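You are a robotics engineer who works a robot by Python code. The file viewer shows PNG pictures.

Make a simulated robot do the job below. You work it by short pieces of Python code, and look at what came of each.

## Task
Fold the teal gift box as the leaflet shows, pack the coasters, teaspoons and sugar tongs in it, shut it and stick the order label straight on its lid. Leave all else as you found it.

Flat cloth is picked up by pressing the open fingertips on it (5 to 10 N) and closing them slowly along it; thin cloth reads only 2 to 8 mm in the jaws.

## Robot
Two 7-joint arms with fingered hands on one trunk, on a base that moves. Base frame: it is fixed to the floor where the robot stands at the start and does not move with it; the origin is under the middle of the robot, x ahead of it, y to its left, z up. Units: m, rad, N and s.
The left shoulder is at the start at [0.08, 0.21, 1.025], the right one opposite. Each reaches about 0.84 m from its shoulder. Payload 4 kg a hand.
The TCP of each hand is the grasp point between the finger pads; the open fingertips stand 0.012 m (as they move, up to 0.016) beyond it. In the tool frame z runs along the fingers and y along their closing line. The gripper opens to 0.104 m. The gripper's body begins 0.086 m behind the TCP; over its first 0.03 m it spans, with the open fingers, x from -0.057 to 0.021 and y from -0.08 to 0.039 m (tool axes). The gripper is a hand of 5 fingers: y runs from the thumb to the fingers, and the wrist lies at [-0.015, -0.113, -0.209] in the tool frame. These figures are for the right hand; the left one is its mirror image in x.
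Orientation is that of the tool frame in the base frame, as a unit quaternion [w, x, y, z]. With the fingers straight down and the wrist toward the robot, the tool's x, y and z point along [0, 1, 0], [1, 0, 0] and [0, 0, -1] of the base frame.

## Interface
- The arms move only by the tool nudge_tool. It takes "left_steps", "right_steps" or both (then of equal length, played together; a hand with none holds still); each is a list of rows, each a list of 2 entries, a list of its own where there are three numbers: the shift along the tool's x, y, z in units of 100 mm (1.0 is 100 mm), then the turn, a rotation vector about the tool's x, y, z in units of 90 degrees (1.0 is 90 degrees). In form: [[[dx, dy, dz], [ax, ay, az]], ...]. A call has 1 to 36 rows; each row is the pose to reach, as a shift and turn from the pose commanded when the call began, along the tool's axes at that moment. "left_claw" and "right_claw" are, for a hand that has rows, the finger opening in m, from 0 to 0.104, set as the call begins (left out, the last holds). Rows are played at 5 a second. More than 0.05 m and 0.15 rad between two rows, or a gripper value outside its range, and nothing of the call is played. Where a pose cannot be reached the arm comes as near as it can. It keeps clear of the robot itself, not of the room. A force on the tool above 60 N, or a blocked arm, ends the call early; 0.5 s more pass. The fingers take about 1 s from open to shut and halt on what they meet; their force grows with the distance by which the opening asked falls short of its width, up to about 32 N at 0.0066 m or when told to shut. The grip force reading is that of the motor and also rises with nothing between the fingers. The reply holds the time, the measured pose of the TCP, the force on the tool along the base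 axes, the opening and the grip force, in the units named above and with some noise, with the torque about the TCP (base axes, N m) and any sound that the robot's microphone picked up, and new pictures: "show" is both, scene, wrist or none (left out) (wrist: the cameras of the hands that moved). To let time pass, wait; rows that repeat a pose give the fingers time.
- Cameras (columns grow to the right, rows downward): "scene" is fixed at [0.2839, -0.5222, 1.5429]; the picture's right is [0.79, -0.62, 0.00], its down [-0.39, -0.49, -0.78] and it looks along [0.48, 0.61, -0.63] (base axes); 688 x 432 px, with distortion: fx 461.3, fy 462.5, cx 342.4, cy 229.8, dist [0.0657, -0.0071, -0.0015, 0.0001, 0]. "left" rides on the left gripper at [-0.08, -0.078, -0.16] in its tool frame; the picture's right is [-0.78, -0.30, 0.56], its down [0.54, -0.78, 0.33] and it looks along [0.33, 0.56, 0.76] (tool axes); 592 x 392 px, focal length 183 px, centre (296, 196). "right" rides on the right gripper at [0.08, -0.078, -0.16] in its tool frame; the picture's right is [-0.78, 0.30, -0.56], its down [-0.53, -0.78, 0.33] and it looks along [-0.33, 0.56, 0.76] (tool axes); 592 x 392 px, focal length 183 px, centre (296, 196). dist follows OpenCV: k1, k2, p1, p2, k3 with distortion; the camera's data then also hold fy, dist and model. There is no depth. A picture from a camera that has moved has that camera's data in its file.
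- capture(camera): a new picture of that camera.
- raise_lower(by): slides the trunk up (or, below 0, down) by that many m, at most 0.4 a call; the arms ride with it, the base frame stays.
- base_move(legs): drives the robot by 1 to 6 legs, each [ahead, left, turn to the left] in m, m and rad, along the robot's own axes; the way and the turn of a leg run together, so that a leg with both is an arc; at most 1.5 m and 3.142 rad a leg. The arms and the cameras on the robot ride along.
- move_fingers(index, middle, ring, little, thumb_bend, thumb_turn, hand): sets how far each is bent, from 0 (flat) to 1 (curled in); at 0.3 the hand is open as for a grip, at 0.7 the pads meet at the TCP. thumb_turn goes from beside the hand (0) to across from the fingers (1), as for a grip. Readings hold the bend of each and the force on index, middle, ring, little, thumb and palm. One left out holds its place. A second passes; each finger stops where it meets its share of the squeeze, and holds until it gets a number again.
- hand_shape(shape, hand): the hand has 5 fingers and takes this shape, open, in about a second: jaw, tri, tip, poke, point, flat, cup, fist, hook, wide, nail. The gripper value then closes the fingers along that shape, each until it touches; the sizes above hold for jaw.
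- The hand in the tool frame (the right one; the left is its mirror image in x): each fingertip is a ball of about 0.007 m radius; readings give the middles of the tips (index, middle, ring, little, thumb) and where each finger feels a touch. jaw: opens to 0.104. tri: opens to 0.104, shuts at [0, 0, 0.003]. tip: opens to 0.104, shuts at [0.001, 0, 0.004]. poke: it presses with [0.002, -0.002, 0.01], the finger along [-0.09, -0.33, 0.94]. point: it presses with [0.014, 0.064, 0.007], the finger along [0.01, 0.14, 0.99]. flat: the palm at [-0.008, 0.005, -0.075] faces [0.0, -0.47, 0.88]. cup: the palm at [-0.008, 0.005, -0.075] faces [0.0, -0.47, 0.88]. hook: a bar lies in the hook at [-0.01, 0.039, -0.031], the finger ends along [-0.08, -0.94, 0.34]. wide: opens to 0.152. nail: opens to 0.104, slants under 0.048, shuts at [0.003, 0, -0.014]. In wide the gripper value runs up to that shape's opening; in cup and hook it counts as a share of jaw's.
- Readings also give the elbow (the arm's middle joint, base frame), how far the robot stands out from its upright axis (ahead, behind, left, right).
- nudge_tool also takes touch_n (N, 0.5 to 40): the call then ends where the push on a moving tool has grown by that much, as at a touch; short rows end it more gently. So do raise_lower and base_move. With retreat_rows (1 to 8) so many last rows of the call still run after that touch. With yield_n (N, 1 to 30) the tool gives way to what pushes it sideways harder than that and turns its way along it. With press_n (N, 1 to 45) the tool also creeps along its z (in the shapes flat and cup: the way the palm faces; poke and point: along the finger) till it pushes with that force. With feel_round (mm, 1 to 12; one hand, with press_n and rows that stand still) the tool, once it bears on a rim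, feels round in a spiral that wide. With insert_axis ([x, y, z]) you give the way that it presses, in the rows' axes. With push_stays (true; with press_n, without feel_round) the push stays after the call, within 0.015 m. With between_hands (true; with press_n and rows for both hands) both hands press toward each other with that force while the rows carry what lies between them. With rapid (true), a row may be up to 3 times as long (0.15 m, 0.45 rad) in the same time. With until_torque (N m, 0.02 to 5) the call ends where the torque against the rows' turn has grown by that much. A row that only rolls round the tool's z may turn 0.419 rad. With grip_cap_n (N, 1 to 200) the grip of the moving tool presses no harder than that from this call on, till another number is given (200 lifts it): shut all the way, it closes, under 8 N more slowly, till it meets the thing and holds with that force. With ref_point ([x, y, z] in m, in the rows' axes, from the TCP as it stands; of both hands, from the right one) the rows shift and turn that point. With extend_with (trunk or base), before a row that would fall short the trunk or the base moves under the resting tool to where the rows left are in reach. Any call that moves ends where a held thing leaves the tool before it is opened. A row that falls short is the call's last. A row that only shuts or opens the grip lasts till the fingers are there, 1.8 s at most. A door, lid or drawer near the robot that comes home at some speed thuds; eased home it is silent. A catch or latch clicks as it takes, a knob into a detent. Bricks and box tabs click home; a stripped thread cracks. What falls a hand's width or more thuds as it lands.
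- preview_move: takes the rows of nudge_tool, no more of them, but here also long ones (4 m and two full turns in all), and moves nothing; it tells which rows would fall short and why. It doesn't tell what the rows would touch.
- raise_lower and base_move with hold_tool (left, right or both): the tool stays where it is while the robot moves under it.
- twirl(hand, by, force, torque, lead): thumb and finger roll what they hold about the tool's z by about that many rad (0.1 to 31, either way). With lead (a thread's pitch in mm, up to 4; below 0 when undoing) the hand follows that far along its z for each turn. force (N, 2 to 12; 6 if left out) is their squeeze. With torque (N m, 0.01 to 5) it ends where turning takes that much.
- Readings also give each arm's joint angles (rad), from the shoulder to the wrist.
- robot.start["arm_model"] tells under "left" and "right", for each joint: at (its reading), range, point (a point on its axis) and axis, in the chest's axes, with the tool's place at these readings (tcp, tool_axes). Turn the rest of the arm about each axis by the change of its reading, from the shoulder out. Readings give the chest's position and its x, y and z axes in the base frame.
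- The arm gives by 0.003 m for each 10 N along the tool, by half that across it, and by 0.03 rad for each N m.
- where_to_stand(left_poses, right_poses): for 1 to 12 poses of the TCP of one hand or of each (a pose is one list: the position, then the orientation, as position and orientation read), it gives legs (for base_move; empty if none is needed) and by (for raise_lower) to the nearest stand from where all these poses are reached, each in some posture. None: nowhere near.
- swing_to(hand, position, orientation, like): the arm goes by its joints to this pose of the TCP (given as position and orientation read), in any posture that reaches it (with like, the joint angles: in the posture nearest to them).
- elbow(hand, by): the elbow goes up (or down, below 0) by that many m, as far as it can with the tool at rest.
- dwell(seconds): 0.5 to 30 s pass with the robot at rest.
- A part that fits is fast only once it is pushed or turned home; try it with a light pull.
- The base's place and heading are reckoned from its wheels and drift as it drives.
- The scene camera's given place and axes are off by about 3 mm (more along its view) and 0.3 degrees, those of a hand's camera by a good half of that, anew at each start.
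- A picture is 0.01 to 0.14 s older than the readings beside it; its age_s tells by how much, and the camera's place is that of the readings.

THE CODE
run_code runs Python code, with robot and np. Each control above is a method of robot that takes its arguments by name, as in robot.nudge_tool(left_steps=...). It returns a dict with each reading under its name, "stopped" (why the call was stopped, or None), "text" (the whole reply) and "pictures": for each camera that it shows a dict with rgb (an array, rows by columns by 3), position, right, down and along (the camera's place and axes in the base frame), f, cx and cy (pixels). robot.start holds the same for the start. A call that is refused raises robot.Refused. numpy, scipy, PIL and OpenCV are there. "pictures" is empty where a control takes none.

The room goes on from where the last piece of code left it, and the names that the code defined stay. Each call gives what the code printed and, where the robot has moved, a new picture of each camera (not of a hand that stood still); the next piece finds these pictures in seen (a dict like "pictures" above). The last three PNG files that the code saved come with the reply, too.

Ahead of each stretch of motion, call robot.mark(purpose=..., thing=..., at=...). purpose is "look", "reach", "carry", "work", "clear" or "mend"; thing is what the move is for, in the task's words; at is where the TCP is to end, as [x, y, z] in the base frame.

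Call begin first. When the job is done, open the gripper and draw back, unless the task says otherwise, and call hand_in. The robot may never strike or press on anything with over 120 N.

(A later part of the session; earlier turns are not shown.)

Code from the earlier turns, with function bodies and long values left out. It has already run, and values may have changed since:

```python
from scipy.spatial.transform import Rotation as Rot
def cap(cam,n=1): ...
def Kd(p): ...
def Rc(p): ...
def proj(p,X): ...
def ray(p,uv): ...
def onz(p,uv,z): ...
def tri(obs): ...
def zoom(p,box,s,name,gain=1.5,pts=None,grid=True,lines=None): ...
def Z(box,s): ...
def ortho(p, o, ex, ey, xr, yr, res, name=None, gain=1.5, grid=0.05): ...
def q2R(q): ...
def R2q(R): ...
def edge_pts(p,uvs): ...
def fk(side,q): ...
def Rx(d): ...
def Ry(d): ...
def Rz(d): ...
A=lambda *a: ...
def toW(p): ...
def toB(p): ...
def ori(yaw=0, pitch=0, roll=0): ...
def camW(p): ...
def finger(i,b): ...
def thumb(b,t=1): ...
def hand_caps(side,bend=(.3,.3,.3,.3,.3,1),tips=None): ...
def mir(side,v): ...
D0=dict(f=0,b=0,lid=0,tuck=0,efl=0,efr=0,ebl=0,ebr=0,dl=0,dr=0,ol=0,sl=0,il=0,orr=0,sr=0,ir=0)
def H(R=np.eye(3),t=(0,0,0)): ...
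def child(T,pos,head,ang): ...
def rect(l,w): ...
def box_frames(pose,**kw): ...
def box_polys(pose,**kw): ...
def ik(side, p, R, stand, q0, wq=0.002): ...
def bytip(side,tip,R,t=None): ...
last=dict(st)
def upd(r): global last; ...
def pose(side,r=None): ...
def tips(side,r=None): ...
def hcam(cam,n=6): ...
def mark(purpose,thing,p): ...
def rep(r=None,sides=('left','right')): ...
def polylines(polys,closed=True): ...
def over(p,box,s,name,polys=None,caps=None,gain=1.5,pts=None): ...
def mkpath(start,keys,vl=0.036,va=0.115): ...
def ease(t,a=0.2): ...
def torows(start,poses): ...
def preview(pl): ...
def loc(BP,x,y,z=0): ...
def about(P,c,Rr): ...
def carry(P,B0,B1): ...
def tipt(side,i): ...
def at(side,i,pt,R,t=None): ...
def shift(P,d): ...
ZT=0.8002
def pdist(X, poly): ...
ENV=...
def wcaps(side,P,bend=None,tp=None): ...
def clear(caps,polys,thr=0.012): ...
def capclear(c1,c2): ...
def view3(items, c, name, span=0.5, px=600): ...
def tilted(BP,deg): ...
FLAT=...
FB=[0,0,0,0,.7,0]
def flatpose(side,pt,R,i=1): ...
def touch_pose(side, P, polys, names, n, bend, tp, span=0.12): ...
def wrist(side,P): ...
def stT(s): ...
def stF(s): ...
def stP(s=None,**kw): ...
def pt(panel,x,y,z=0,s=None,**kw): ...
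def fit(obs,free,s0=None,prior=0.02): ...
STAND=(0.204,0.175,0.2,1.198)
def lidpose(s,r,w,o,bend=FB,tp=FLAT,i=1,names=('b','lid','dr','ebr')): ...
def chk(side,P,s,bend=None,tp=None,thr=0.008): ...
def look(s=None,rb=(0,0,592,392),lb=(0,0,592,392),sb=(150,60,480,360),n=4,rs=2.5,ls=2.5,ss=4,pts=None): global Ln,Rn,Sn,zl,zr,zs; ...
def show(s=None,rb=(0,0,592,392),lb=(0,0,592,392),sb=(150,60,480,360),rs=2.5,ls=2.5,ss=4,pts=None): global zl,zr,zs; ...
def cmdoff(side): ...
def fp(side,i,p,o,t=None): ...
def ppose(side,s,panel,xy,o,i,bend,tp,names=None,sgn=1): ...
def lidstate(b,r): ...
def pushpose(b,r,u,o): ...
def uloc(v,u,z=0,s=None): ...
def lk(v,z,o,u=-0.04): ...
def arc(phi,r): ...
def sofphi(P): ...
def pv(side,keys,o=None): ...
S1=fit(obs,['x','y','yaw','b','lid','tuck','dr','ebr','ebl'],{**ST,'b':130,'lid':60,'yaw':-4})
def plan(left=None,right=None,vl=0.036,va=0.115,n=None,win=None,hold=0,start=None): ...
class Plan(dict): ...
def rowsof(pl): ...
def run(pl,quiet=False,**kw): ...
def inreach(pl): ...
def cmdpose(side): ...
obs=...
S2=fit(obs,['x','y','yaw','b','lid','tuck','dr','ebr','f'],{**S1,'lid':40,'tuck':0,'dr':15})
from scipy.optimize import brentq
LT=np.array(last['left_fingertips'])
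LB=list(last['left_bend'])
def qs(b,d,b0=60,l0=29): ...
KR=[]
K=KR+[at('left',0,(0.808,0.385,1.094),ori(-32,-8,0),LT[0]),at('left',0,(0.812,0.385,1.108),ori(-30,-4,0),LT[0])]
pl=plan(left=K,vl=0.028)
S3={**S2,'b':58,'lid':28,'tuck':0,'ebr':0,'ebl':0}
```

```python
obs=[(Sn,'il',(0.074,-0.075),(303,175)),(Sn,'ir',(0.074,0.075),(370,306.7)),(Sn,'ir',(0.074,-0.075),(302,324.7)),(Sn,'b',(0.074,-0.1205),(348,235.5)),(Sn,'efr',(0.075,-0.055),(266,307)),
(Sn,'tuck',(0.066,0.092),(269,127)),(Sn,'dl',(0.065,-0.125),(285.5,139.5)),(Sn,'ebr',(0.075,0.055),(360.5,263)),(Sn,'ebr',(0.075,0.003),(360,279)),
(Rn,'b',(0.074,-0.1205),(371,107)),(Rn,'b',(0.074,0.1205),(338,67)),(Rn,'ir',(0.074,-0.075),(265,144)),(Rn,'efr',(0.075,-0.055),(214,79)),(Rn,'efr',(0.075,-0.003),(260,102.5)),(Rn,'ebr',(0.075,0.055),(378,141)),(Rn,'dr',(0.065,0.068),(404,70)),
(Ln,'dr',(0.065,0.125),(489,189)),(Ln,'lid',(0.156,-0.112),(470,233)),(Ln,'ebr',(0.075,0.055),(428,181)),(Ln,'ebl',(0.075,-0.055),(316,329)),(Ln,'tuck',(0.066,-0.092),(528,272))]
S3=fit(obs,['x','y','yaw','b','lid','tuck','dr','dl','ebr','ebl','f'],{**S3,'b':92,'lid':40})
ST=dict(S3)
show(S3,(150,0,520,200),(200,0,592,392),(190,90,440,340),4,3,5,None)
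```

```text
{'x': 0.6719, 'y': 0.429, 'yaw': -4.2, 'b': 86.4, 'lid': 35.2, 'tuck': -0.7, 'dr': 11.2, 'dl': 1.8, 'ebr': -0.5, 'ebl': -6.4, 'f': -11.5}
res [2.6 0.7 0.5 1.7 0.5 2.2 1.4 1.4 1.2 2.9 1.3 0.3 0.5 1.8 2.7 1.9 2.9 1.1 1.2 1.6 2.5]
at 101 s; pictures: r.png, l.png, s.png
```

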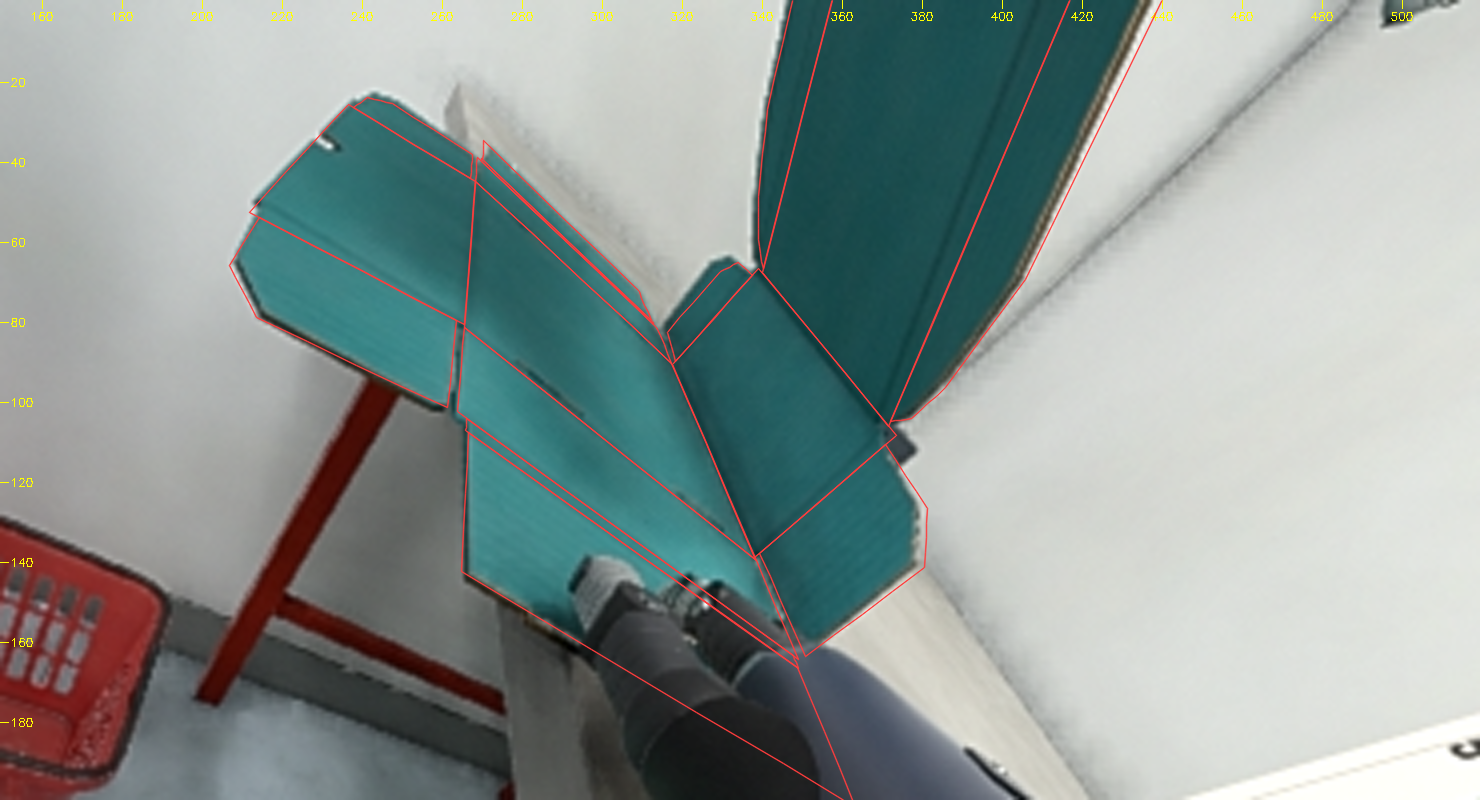

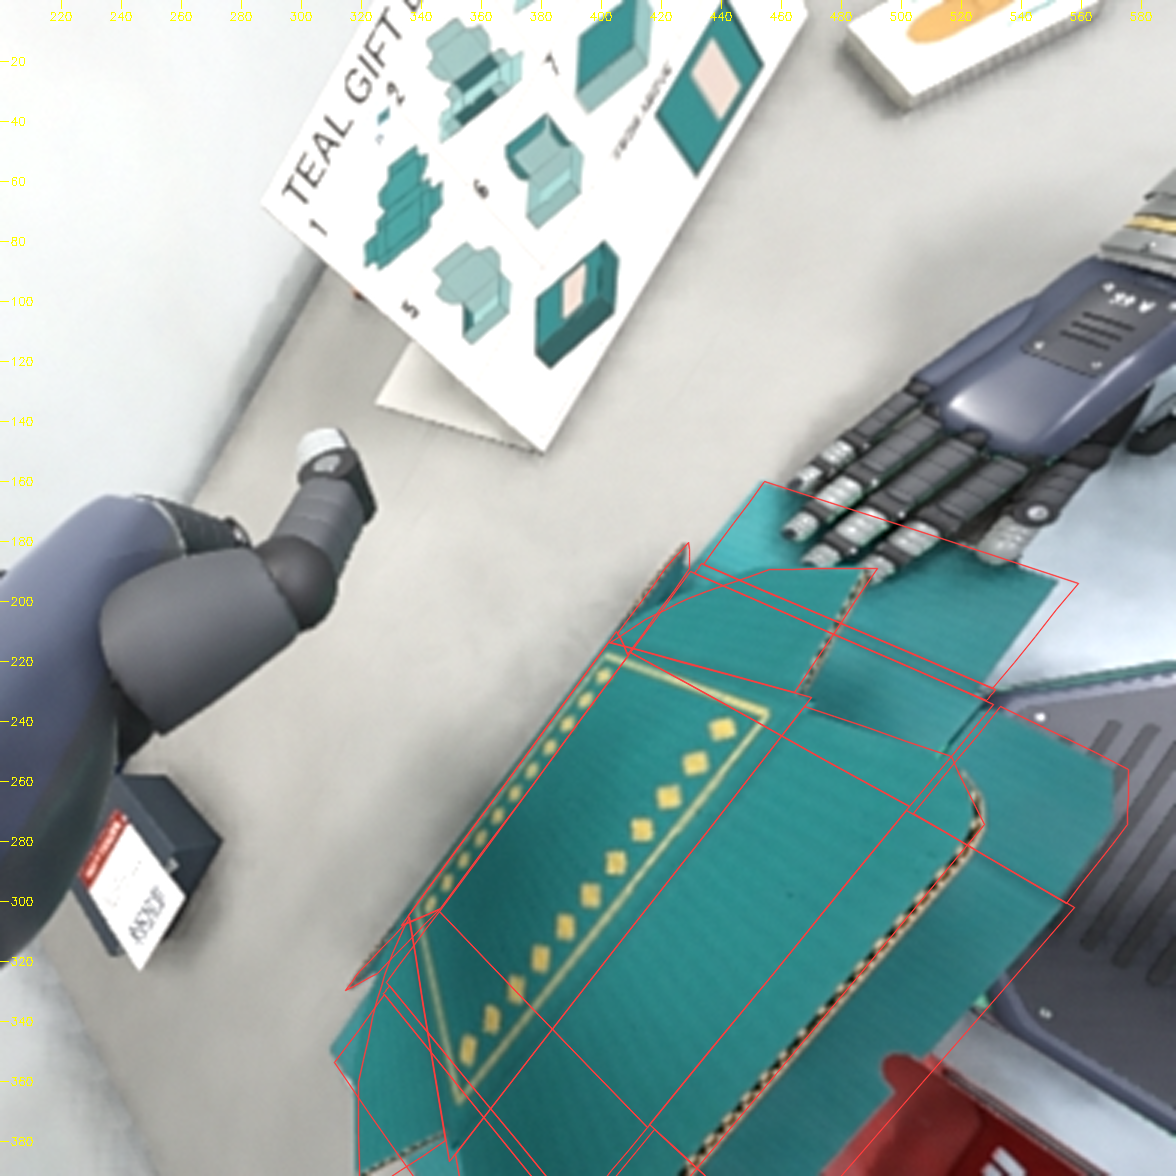

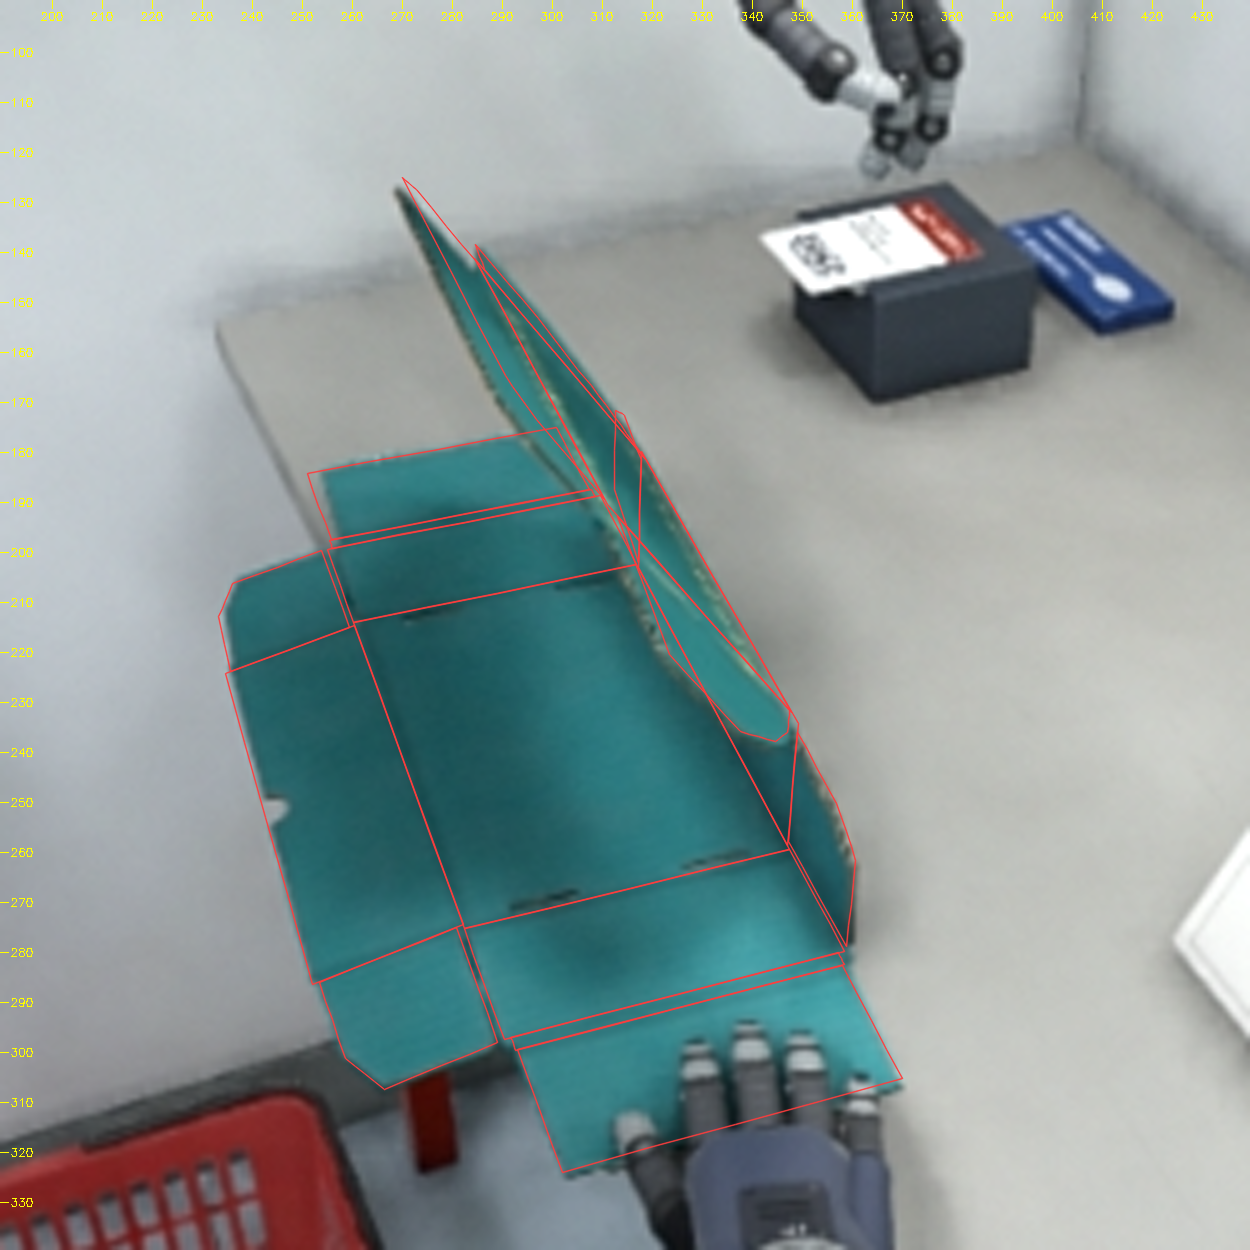

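```python
ST['yaw']=-4.7; ST['x']=0.673
LT=np.array(last['left_fingertips']); LB=list(last['left_bend'])
RTf=np.array(FLAT); RB=list(FB); print(RTf,RB,last['right_fingertips'])
def lk(v,u,z,o,i=1): return at('left',i,uloc(v,u,z),ori(*o),LT[i])
PH=lk(0.025,0.045,0.009+0.004,(-20,4,0))
print('tips z',np.round((LT@PH[1].T+PH[0])[:,2]-ZT,4))
for kw in [dict(),dict(b=98,lid=39),dict(f=90),dict(f=115),dict(f=140)]: print(kw,clear(wcaps('left',PH,LB,LT),{k:v for k,v in stP(ST,**kw).items() if k!='floor'},0.025))
KL=[lk(0.03,0.125,0.30,(-40,2,0)),lk(-0.065,0.135,0.235,(-45,8,0)),lk(-0.055,0.10,0.12,(-35,10,0)),lk(0.01,0.055,0.035,(-22,5,0)),PH]
# right: back ear
KE=[]
for e,a,o in [(0,0.056,(102,4,0)),(30,0.056,(102,4,0)),(60,0.056,(98,4,0)),(90,0.055,(88,4,0)),(115,0.052,(76,4,0)),(138,0.05,(66,4,0))]:
    s={**ST,'ebr':e,'b':90 if e<100 else 86}
    i=0 if e<70 else 1
    P,who,xy=ppose('right',s,'ebr',(a,0.019),o,i,RB,RTf,sgn=1); KE.append(P)
    print(e,who,xy,np.round(P[0],3),np.round(wrist('right',P),2),{k:v for k,v in clear(wcaps('right',P,RB,RTf),{**stP(s),**ENV},0.012).items()},capclear(wcaps('right',P,RB,RTf),wcaps('left',PH,LB,LT)))
Pc=cmdpose('right'); print('cmd',np.round(Pc[0]-pose('right')[0],4),np.degrees(Rot.from_matrix(Pc[1]@pose('right')[1].T).as_rotvec()))
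KRa=[shift(pose('right'),(0.005,-0.005,0.018)),shift(KE[0],(-0.01,-0.055,0.004)),shift(KE[0],(0.014,-0.025,0)),shift(KE[0],(0.010,0,0))]
pl=plan(left=KL,right=KRa,start={'right':Pc},win={'right':(0.35,1)})
print(len(pl['left']),inreach(pl))
print([min(list(clear(wcaps('left',P,LB,LT),{**stP(ST),**ENV},0.1).values())+[99]) for P in pl['left']])
print([min(list(clear(wcaps('right',P,RB,RTf),{**stP(ST),**ENV},0.1).values())+[99]) for P in pl['right']])
q=np.array(last['left_joint angles'])
for P in pl['left'][::2]:
    q,e,pts=ik('left',P[0],P[1],STAND,q); print(np.round(q,2),np.round(pts[3],2))
```

```text
[[ 0.0118  0.0961 -0.0248]
 [-0.0113  0.1057 -0.0189]
 [-0.0318  0.0978 -0.0237]
 [-0.0536  0.0732 -0.033 ]
 [ 0.0408  0.056  -0.0479]] [0, 0, 0, 0, 0.7, 0] [[0.0119, 0.0956, -0.0254], [-0.0112, 0.1057, -0.02], [-0.0327, 0.0983, -0.0239], [-0.0539, 0.0729, -0.0334], [0.0413, 0.0555, -0.0469]]
tips z [0.0141 0.013  0.018  0.0304 0.0664]
{} {}
{'b': 98, 'lid': 39} {'wrist/tuck': 4, 'flange/tuck': 13, 'palm/lid': 14, 'flange/lid': 18, 'f3/lid': 19, 'f2/lid': 21, 'palm/dl': 22, 'f1/lid': 23}
{'f': 90} {'th/f': 23}
{'f': 115} {'th/f': 10}
{'f': 140} {'th/f': 16, 'f0/f': 17}
0 f0/ebr [0.056 0.019] [0.768 0.154 0.789] [0.8  0.03 0.99] {'f0/ebr': 0, 'f1/table': 8} (np.float64(0.178), 'f0/th')
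30 f0/ebr [0.056 0.019] [0.739 0.16  0.789] [0.77 0.04 0.99] {'f0/ebr': 0, 'f1/orr': 7, 'f1/table': 8, 'f1/ebr': 11} (np.float64(0.16), 'f1/th')
60 f1/ebr [0.031 0.014] [0.712 0.178 0.789] [0.73 0.05 0.99] {'f1/ebr': 0, 'f0/ebr': 1, 'f1/orr': 7, 'f1/table': 8, 'f2/orr': 11} (np.float64(0.137), 'f1/th')
90 f1/ebr [0.055 0.019] [0.663 0.198 0.794] [0.66 0.07 0.99] {'f1/ebr': 0, 'f2/ebr': 9, 'f0/ebr': 10} (np.float64(0.111), 'f1/th')
115 f1/ebr [0.052 0.019] [0.651 0.227 0.798] [0.62 0.1  1.  ] {'f1/ebr': 0, 'f2/ebr': 4} (np.float64(0.087), 'f0/th')
138 f2/ebr [0.028 0.024] [0.647 0.252 0.797] [0.6  0.13 1.  ] {'f2/ebr': 0, 'f1/ebr': 1} (np.float64(0.071), 'f0/th')
cmd [-0.0044 -0.0004 -0.0138] [-3.8489  2.6337  0.1776]
21 True
[99, 99, 99, 99, 99, 90, 70, 53, 35, 30, 43, 50, 54, 58, 64, 58, 50, 34, 18, 8, 5]
[-8, -8, -8, -8, -8, -8, -8, -8, -7, 14, 18, 19, 19, 18, 17, 15, 12, 9, 8, 8, 8]
[ 0.86  1.74 -1.33  1.29  1.71 -1.28 -0.06] [0.46 0.62 1.25]
[ 0.97  1.71 -1.29  1.32  1.75 -1.3  -0.18] [0.43 0.64 1.24]
[ 1.16  1.64 -1.22  1.35  1.81 -1.35 -0.39] [0.38 0.67 1.21]
[ 1.33  1.58 -1.16  1.39  1.87 -1.43 -0.57] [0.33 0.68 1.19]
[ 1.52  1.48 -1.12  1.5   1.93 -1.48 -0.71] [0.28 0.68 1.16]
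[ 1.73  1.29 -1.16  1.62  1.93 -1.51 -0.89] [0.22 0.66 1.11]
[ 1.82  1.13 -1.29  1.72  1.78 -1.38 -0.89] [0.2  0.64 1.07]
[ 1.85  0.7  -1.23  1.82  1.37 -1.47 -0.86] [0.21 0.56 0.97]
[ 1.8   0.55 -1.37  1.85  1.06 -1.32 -0.69] [0.23 0.53 0.94]
[ 1.7   0.46 -1.42  1.8   0.84 -1.22 -0.54] [0.24 0.51 0.93]
[ 1.66  0.44 -1.43  1.77  0.79 -1.18 -0.51] [0.25 0.51 0.93]
at 101 s; pictures: scene
```

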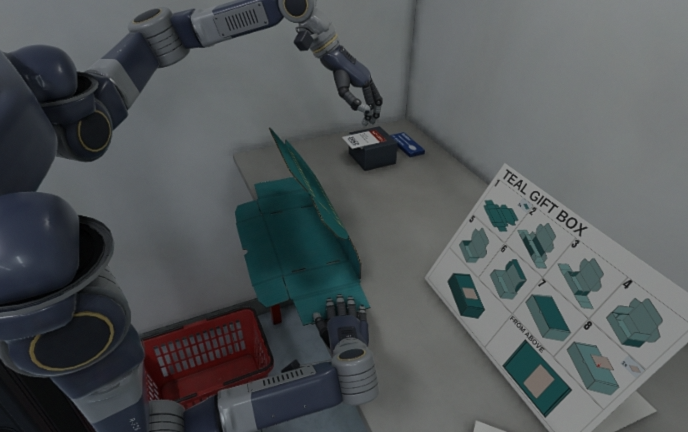

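```python
def press(side,n,rows=6,d=(0,0,-1),**kw):
    P=pose(side); pl=Plan({side:[P]*rows}); pl.start={side:P}
    return run(pl,press_n=n,push_stays=True,insert_axis=[float(x) for x in P[1].T@A(*d)],**kw)
mark('reach','teal gift box: floor and back right ear',PH[0])
r=run(pl)
mark('work','teal gift box: hold the floor down',pose('left')[0])
r=press('left',22,5)
print(np.round(tips('left'),4)); print(np.round(tips('right'),4))
look(ST,(100,0,450,250),(150,50,592,392),(190,90,440,340),4,4,3,5)
```

```text
t 106.9 stopped: None []
left p [0.6522 0.4789 0.8156] F [-0.4 -0.   0.5] ff [0.0, 0.1, 0.1, 0.0, 0.0, 0.1] bend [0.47, 0.36, 0.46, 0.45, 0.97, 0.2] w 0.0599 q [ 1.62  0.37 -1.33  1.78  0.76 -1.24 -0.57]
right p [0.778  0.1554 0.7899] F [0.5 0.2 0.3] ff [0.1, 0.0, 0.0, 0.0, 0.1, 0.1] bend [0.0, 0.0, 0.02, 0.04, 0.7, 0.0] w 0.0001 q [-0.17  0.93  0.15  0.56  0.59 -1.52 -1.67]
["left joints allow a turn about the tool's z of: [3.142, -1.92]", "right joints allow a turn about the tool's z of: [3.316, -0.175]"]
 err left [ 1.7 -0.  -0.1] mm [-0.3  0.1 -0.4] rows 21
 err right [0.  1.2 0.9] mm [-0.  -0.3  0.3] rows 21
t 108.2 stopped: None []
left p [0.6517 0.479  0.8095] F [-2.9  1.  21.1] ff [9.8, 10.4, 0.1, 0.1, 0.0, 0.0] bend [0.48, 0.36, 0.46, 0.45, 0.98, 0.2] w 0.0597 q [ 1.67  0.33 -1.34  1.76  0.76 -1.2  -0.64]
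["left joints allow a turn about the tool's z of: [2.967, -1.047]"]
 err left [-0.4  0.1 -6.1] mm [-0.4 -2.   0.2] rows 5
[[0.6839 0.4607 0.8093]
 [0.7035 0.4714 0.8098]
 [0.6966 0.4915 0.8134]
 [0.7041 0.5058 0.8259]
 [0.6613 0.4134 0.863 ]]
[[0.7521 0.2447 0.8221]
 [0.7725 0.2584 0.819 ]
 [0.7961 0.2491 0.8181]
 [0.8208 0.2315 0.8297]
 [0.7287 0.1997 0.8417]]
at 108 s; pictures: scene, right, left, r.png, l.png, s.png
```

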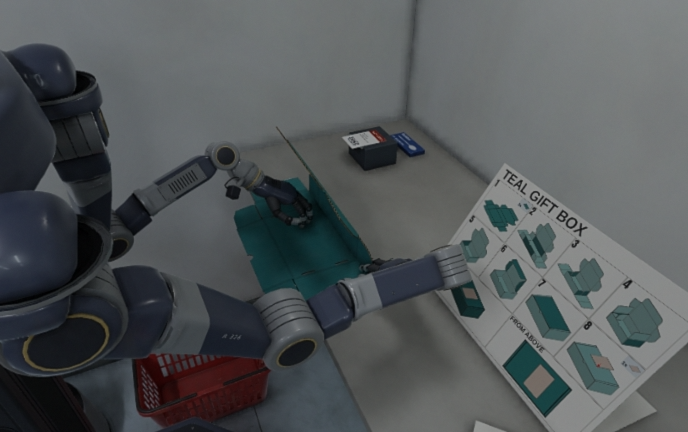

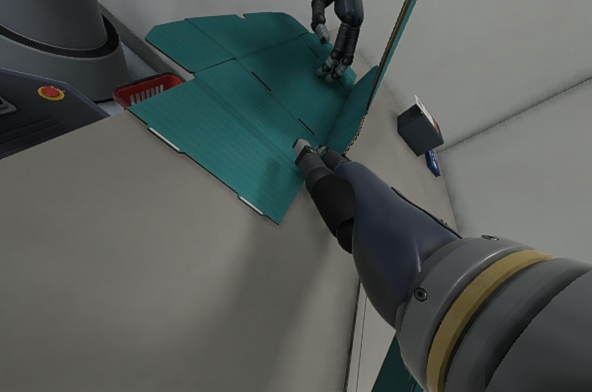

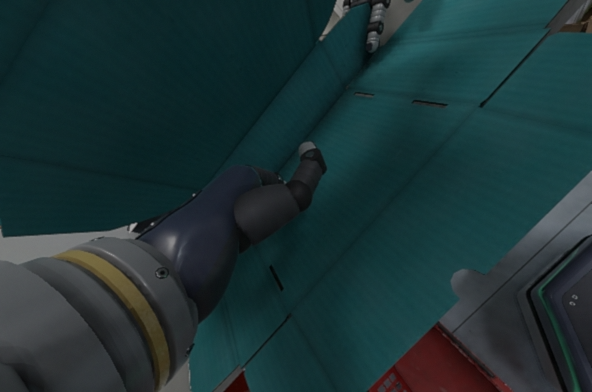

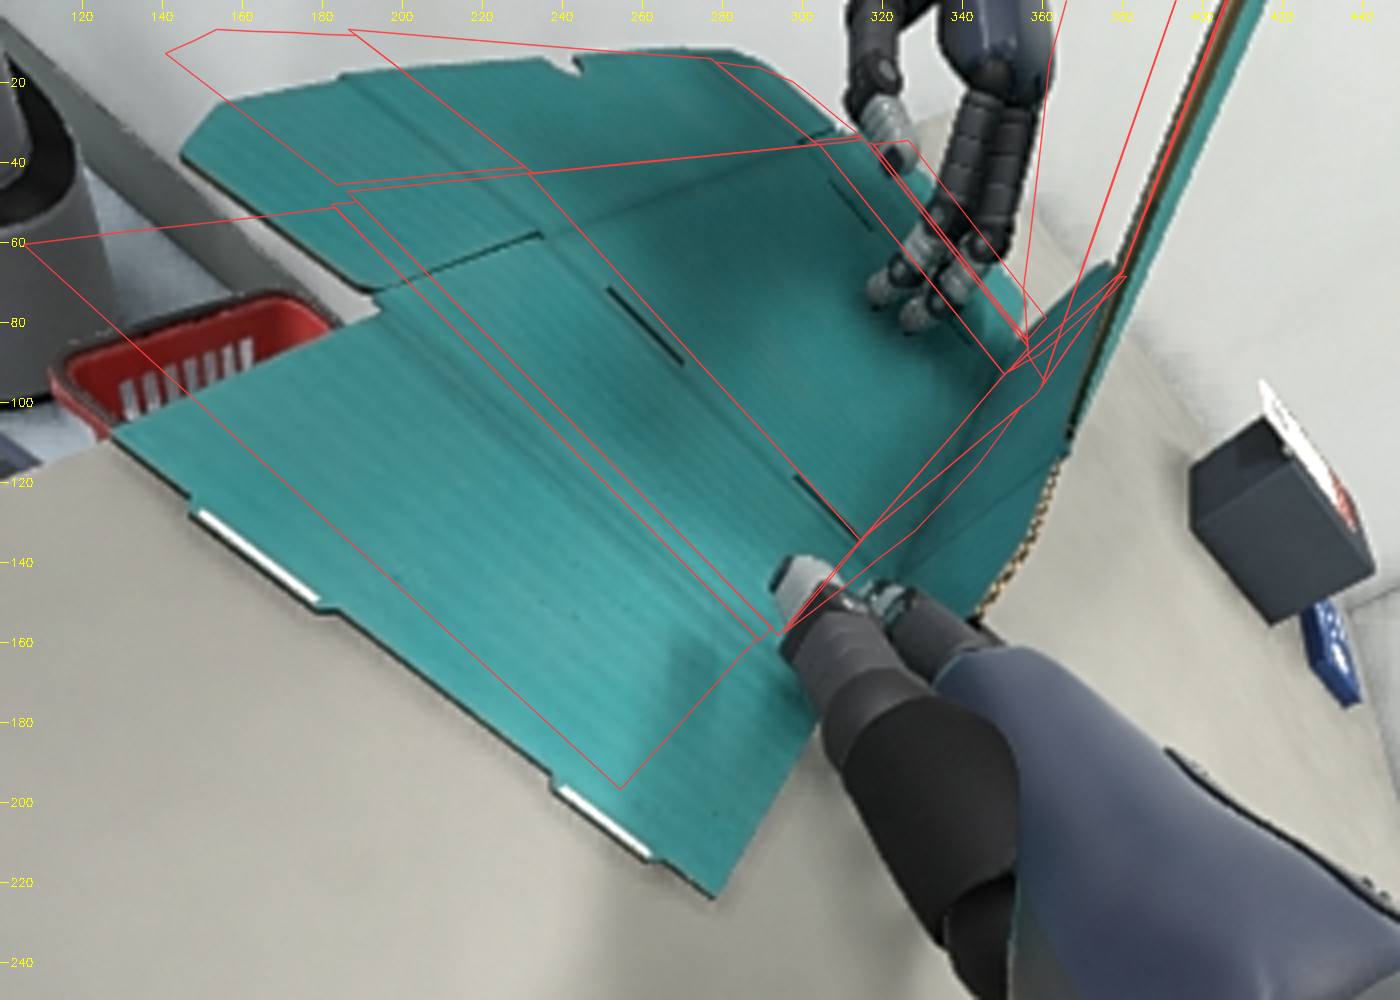

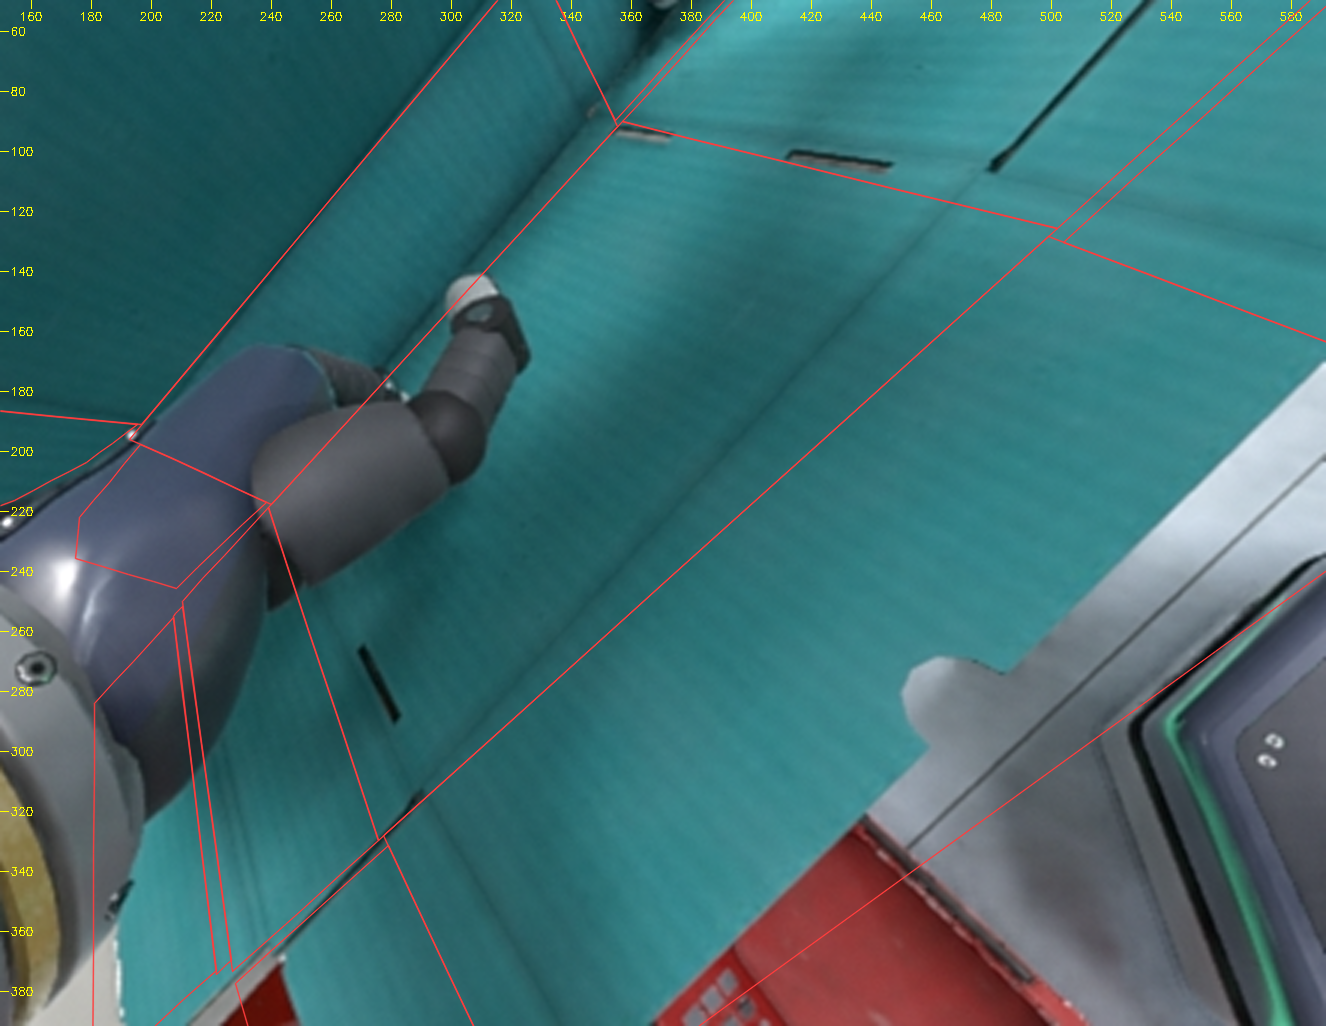

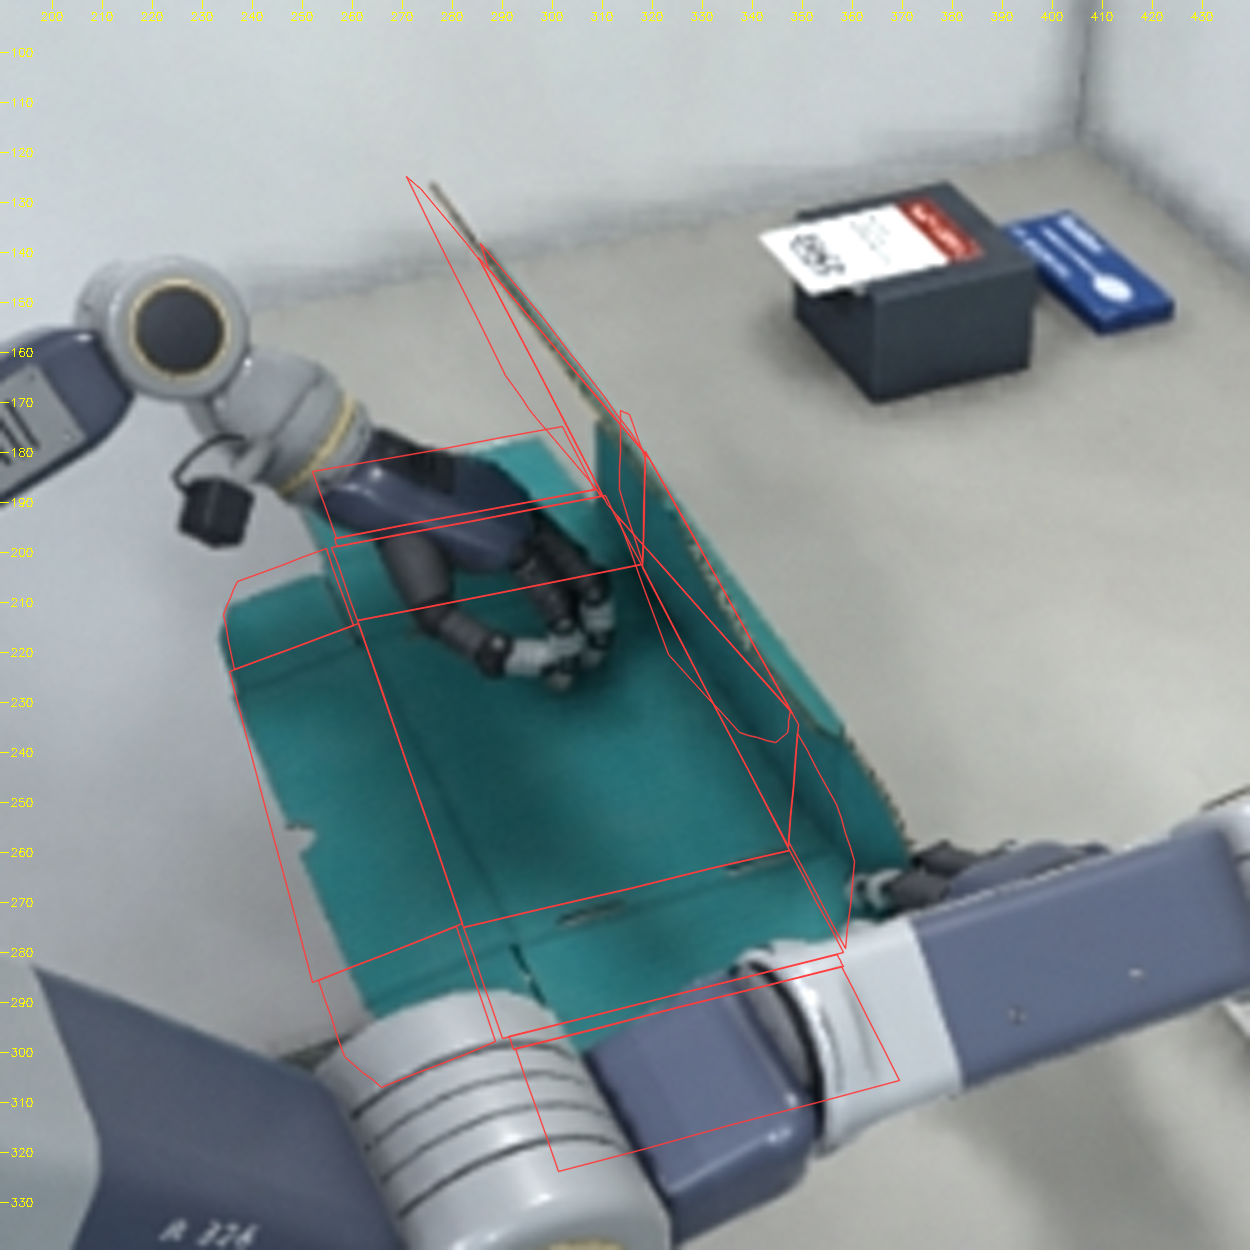

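```python
a=Z_=None
im1=zoom(Rn,(120,40,330,235),6) if False else None
obs=[(Rn,'ir',(0.074,0.075),(278,223.5)),(Rn,'ir',(0.074,-0.075),(127.5,107)),(Rn,'floor',(-0.079,-0.123),(235,58)),(Rn,'orr',(0.072,-0.079),(193,72.5)),(Rn,'b',(0.074,-0.1205),(367,108)),
(Ln,'floor',(-0.079,-0.123),(480,106)),(Ln,'floor',(-0.079,0.123),(290,313)),(Ln,'floor',(0.079,-0.123),(346,88)),(Sn,'il',(0.074,-0.075),(298,176.5)),(Sn,'tuck',(0.066,0.092),(276,126)),(Sn,'b',(0.074,-0.1205),(358,235.5)),(Rn,'efr',(0.075,-0.055),(144.5,37.5))]
S4=fit(obs,['x','y','yaw','b','lid','f'],{**ST,'yaw':2})
```

```text
{'x': 0.6845, 'y': 0.4191, 'yaw': 0.2, 'b': 90.8, 'lid': 28.2, 'f': -10.2}
res [3.2 3.7 3.1 5.2 1.2 4.8 5.3 1.8 0.9 1.9 2.8 2.8]
at 108 s; pictures: none, as the robot has not moved
```

```python
o=A(0,0,ZT+0.002)
a=ortho(Rn,o,(1,0,0),(0,1,0),(0.52,0.80),(0.12,0.46),0.0003,'o1.png',gain=1.9,grid=0.02)
a=ortho(Ln,o,(1,0,0),(0,1,0),(0.52,0.80),(0.18,0.66),0.0004,'o2.png',gain=2.3,grid=0.02)
a=ortho(Sn,o,(1,0,0),(0,1,0),(0.50,0.82),(0.2,0.74),0.0005,'o3.png',gain=2.3,grid=0.02)
```

```text
at 108 s; pictures: o1.png, o2.png, o3.png
```

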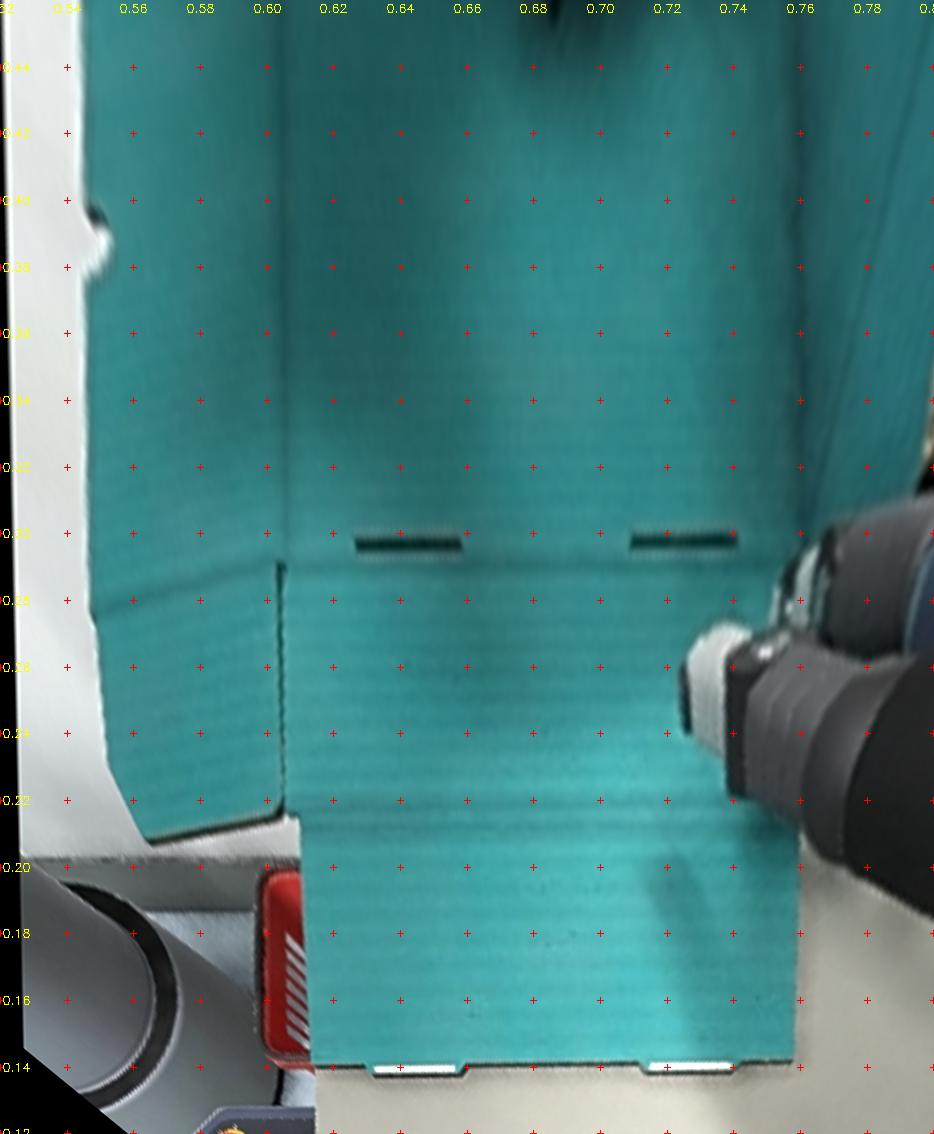

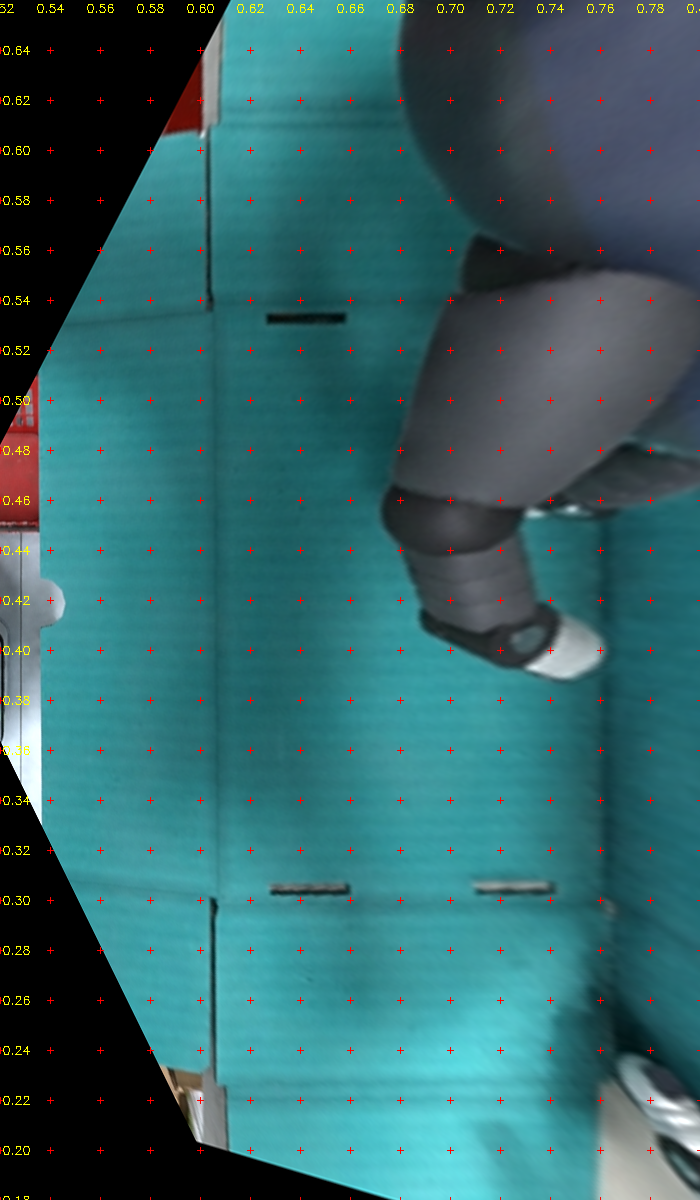

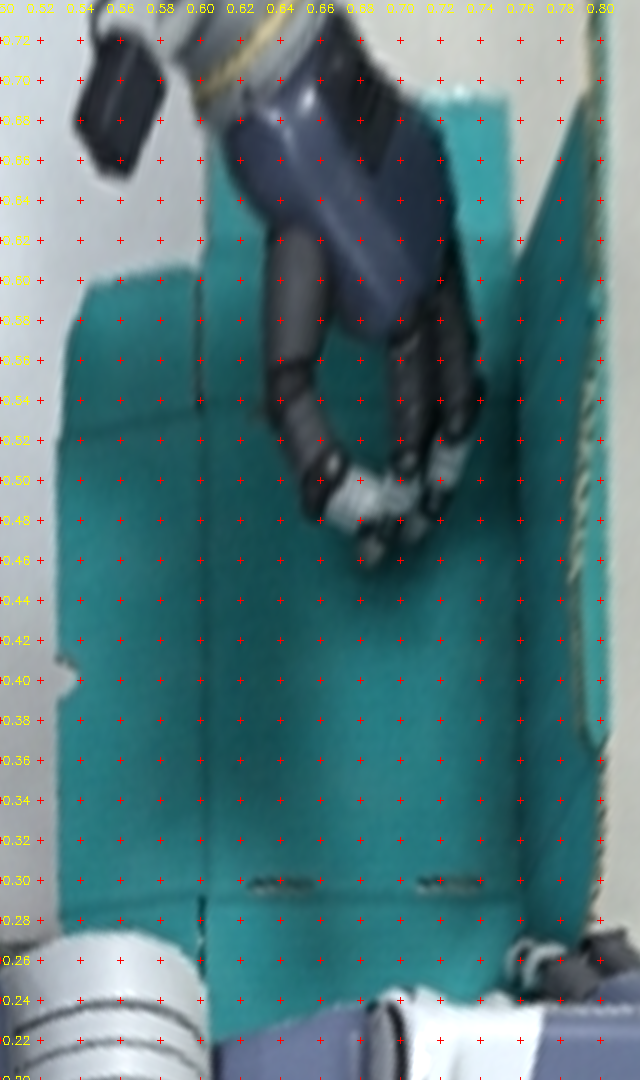

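```python
def box_frames(pose,**kw):
    a=dict(D0);a.update(kw)
    T=pose if np.shape(pose)==(4,4) else H(Rz(pose[2]),(pose[0],pose[1],ZT+0.001))
    P={'floor':(T,[(-.078,-.122),(.078,-.122),(.078,.122),(-.078,.122)])}
    Tf=child(T,(-.078,0),180,a['f']);P['f']=(Tf,rect(.072,.1185))
    Tb=child(T,(.078,0),0,a['b']);P['b']=(Tb,rect(.074,.1185))
    ear=lambda s:[(0,s*.003),(.072,s*.003),(.072,s*.055),(.048,s*.067),(0,s*.069)]
    P['efl']=(child(Tf,(0,-.1185),-90,a['efl']),ear(1));P['efr']=(child(Tf,(0,.1185),90,a['efr']),ear(-1))
    P['ebl']=(child(Tb,(0,.1185),90,a['ebl']),ear(-1));P['ebr']=(child(Tb,(0,-.1185),-90,a['ebr']),ear(1))
    Tl=child(Tb,(.074,0),0,a['lid']);P['lid']=(Tl,rect(.155,.111))
    dust=lambda s:[(0,s*.002),(.022,s*.012),(.042,s*.03),(.065,s*.068),(.065,s*.125),(0,s*.148)]
    P['dl']=(child(Tl,(0,.111),90,a['dl']),dust(-1));P['dr']=(child(Tl,(0,-.111),-90,a['dr']),dust(1))
    P['tuck']=(child(Tl,(.155,0),0,a['tuck']),[(0,-.108),(.05,-.106),(.066,-.092),(.066,.092),(.05,.106),(0,.108)])
    for s,o,sp,i in [(1,'ol','sl','il'),(-1,'orr','sr','ir')]:
        To=child(T,(0,s*.122),s*90,a[o]);P[o]=(To,rect(.071,.077))
        Ts=child(To,(.071,0),0,a[sp]);P[sp]=(Ts,rect(.007,.075))
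        P[i]=(child(Ts,(.007,0),0,a[i]),[(0,-.075),(.071,-.072),(.071,.072),(0,.075)])
    return P
ST={**S4,'x':0.6835,'y':0.4145,'yaw':0.3,'b':88,'lid':32}
PHm=pose('left'); CL=wcaps('left',PHm)
KE=[]
for e,a,o in [(3,0.056,(104,4,0)),(30,0.057,(104,4,0)),(60,0.054,(98,4,0)),(90,0.052,(86,4,0)),(115,0.05,(72,4,0)),(139,0.048,(56,4,0))]:
    s={**ST,'ebr':e,'b':91 if 10<e<100 else 87}
    T=stF(s)['ebr'][0]; X=T[:3,:3]@A(a,0.019,-0.008)+T[:3,3]
    P=at('right',1,X,ori(*o),RTf[1]); KE.append(P)
    print(e,np.round(X,3),np.round(wrist('right',P),2),clear(wcaps('right',P,RB,RTf),{**stP(s),**ENV},0.008),capclear(wcaps('right',P,RB,RTf),CL))
pl=plan(right=KE,vl=0.02,va=0.09); print(len(pl['right'])); assert inreach(pl)
mark('work','teal gift box: fold the back right ear in',KE[-1][0])
r=run(pl); rep(r,['left'])
look({**ST,'ebr':139},(100,0,450,250),(200,0,592,250),(220,130,400,320),4,4,3.5,6)
```

```text
3 [0.768 0.24  0.82 ] [0.83 0.02 0.99] {'f1/ebr': 1, 'f0/ebr': 4} (np.float64(0.194), 'f1/th')
30 [0.74  0.243 0.82 ] [0.8  0.02 0.99] {'f1/ebr': 1, 'f0/ebr': 1} (np.float64(0.178), 'f1/th')
60 [0.719 0.262 0.82 ] [0.76 0.03 0.99] {'f1/ebr': 1, 'f0/ebr': 4} (np.float64(0.153), 'f1/th')
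90 [0.71  0.288 0.819] [0.7  0.06 0.99] {'f1/ebr': 1} (np.float64(0.127), 'f1/th')
115 [0.714 0.31  0.823] [0.65 0.09 1.  ] {'f1/ebr': 1, 'f2/ebr': 7} (np.float64(0.1), 'f0/th')
139 [0.725 0.327 0.822] [0.6  0.13 1.  ] {'f1/ebr': 1, 'f2/ebr': 4} (np.float64(0.083), 'f0/th')
16
t 112.5 stopped: None []
right p [0.659  0.2497 0.7955] F [ 0.3 -0.4  0.2] ff [0.0, 0.8, 0.1, 0.0, 0.1, 0.0] bend [0.0, 0.0, 0.01, 0.02, 0.7, 0.0] w 0.0001 q [-0.61  0.32  0.15  1.49  0.32 -1.18 -0.56]
["right joints allow a turn about the tool's z of: [3.316, -2.443]"]
 err right [ 1.2  2.5 -0.6] mm [ 0.1 -0.2  0.1] rows 16
t 112.5 stopped: None []
left p [0.6516 0.479  0.8092] F [-3.8  0.6 20.8] ff [10.4, 10.4, 0.0, 0.1, 0.1, 0.0] bend [0.48, 0.36, 0.46, 0.45, 0.97, 0.17] w 0.0597 q [ 1.67  0.32 -1.34  1.76  0.76 -1.2  -0.64]
["right joints allow a turn about the tool's z of: [3.316, -2.443]"]
at 113 s; pictures: scene, right, r.png, l.png, s.png
```

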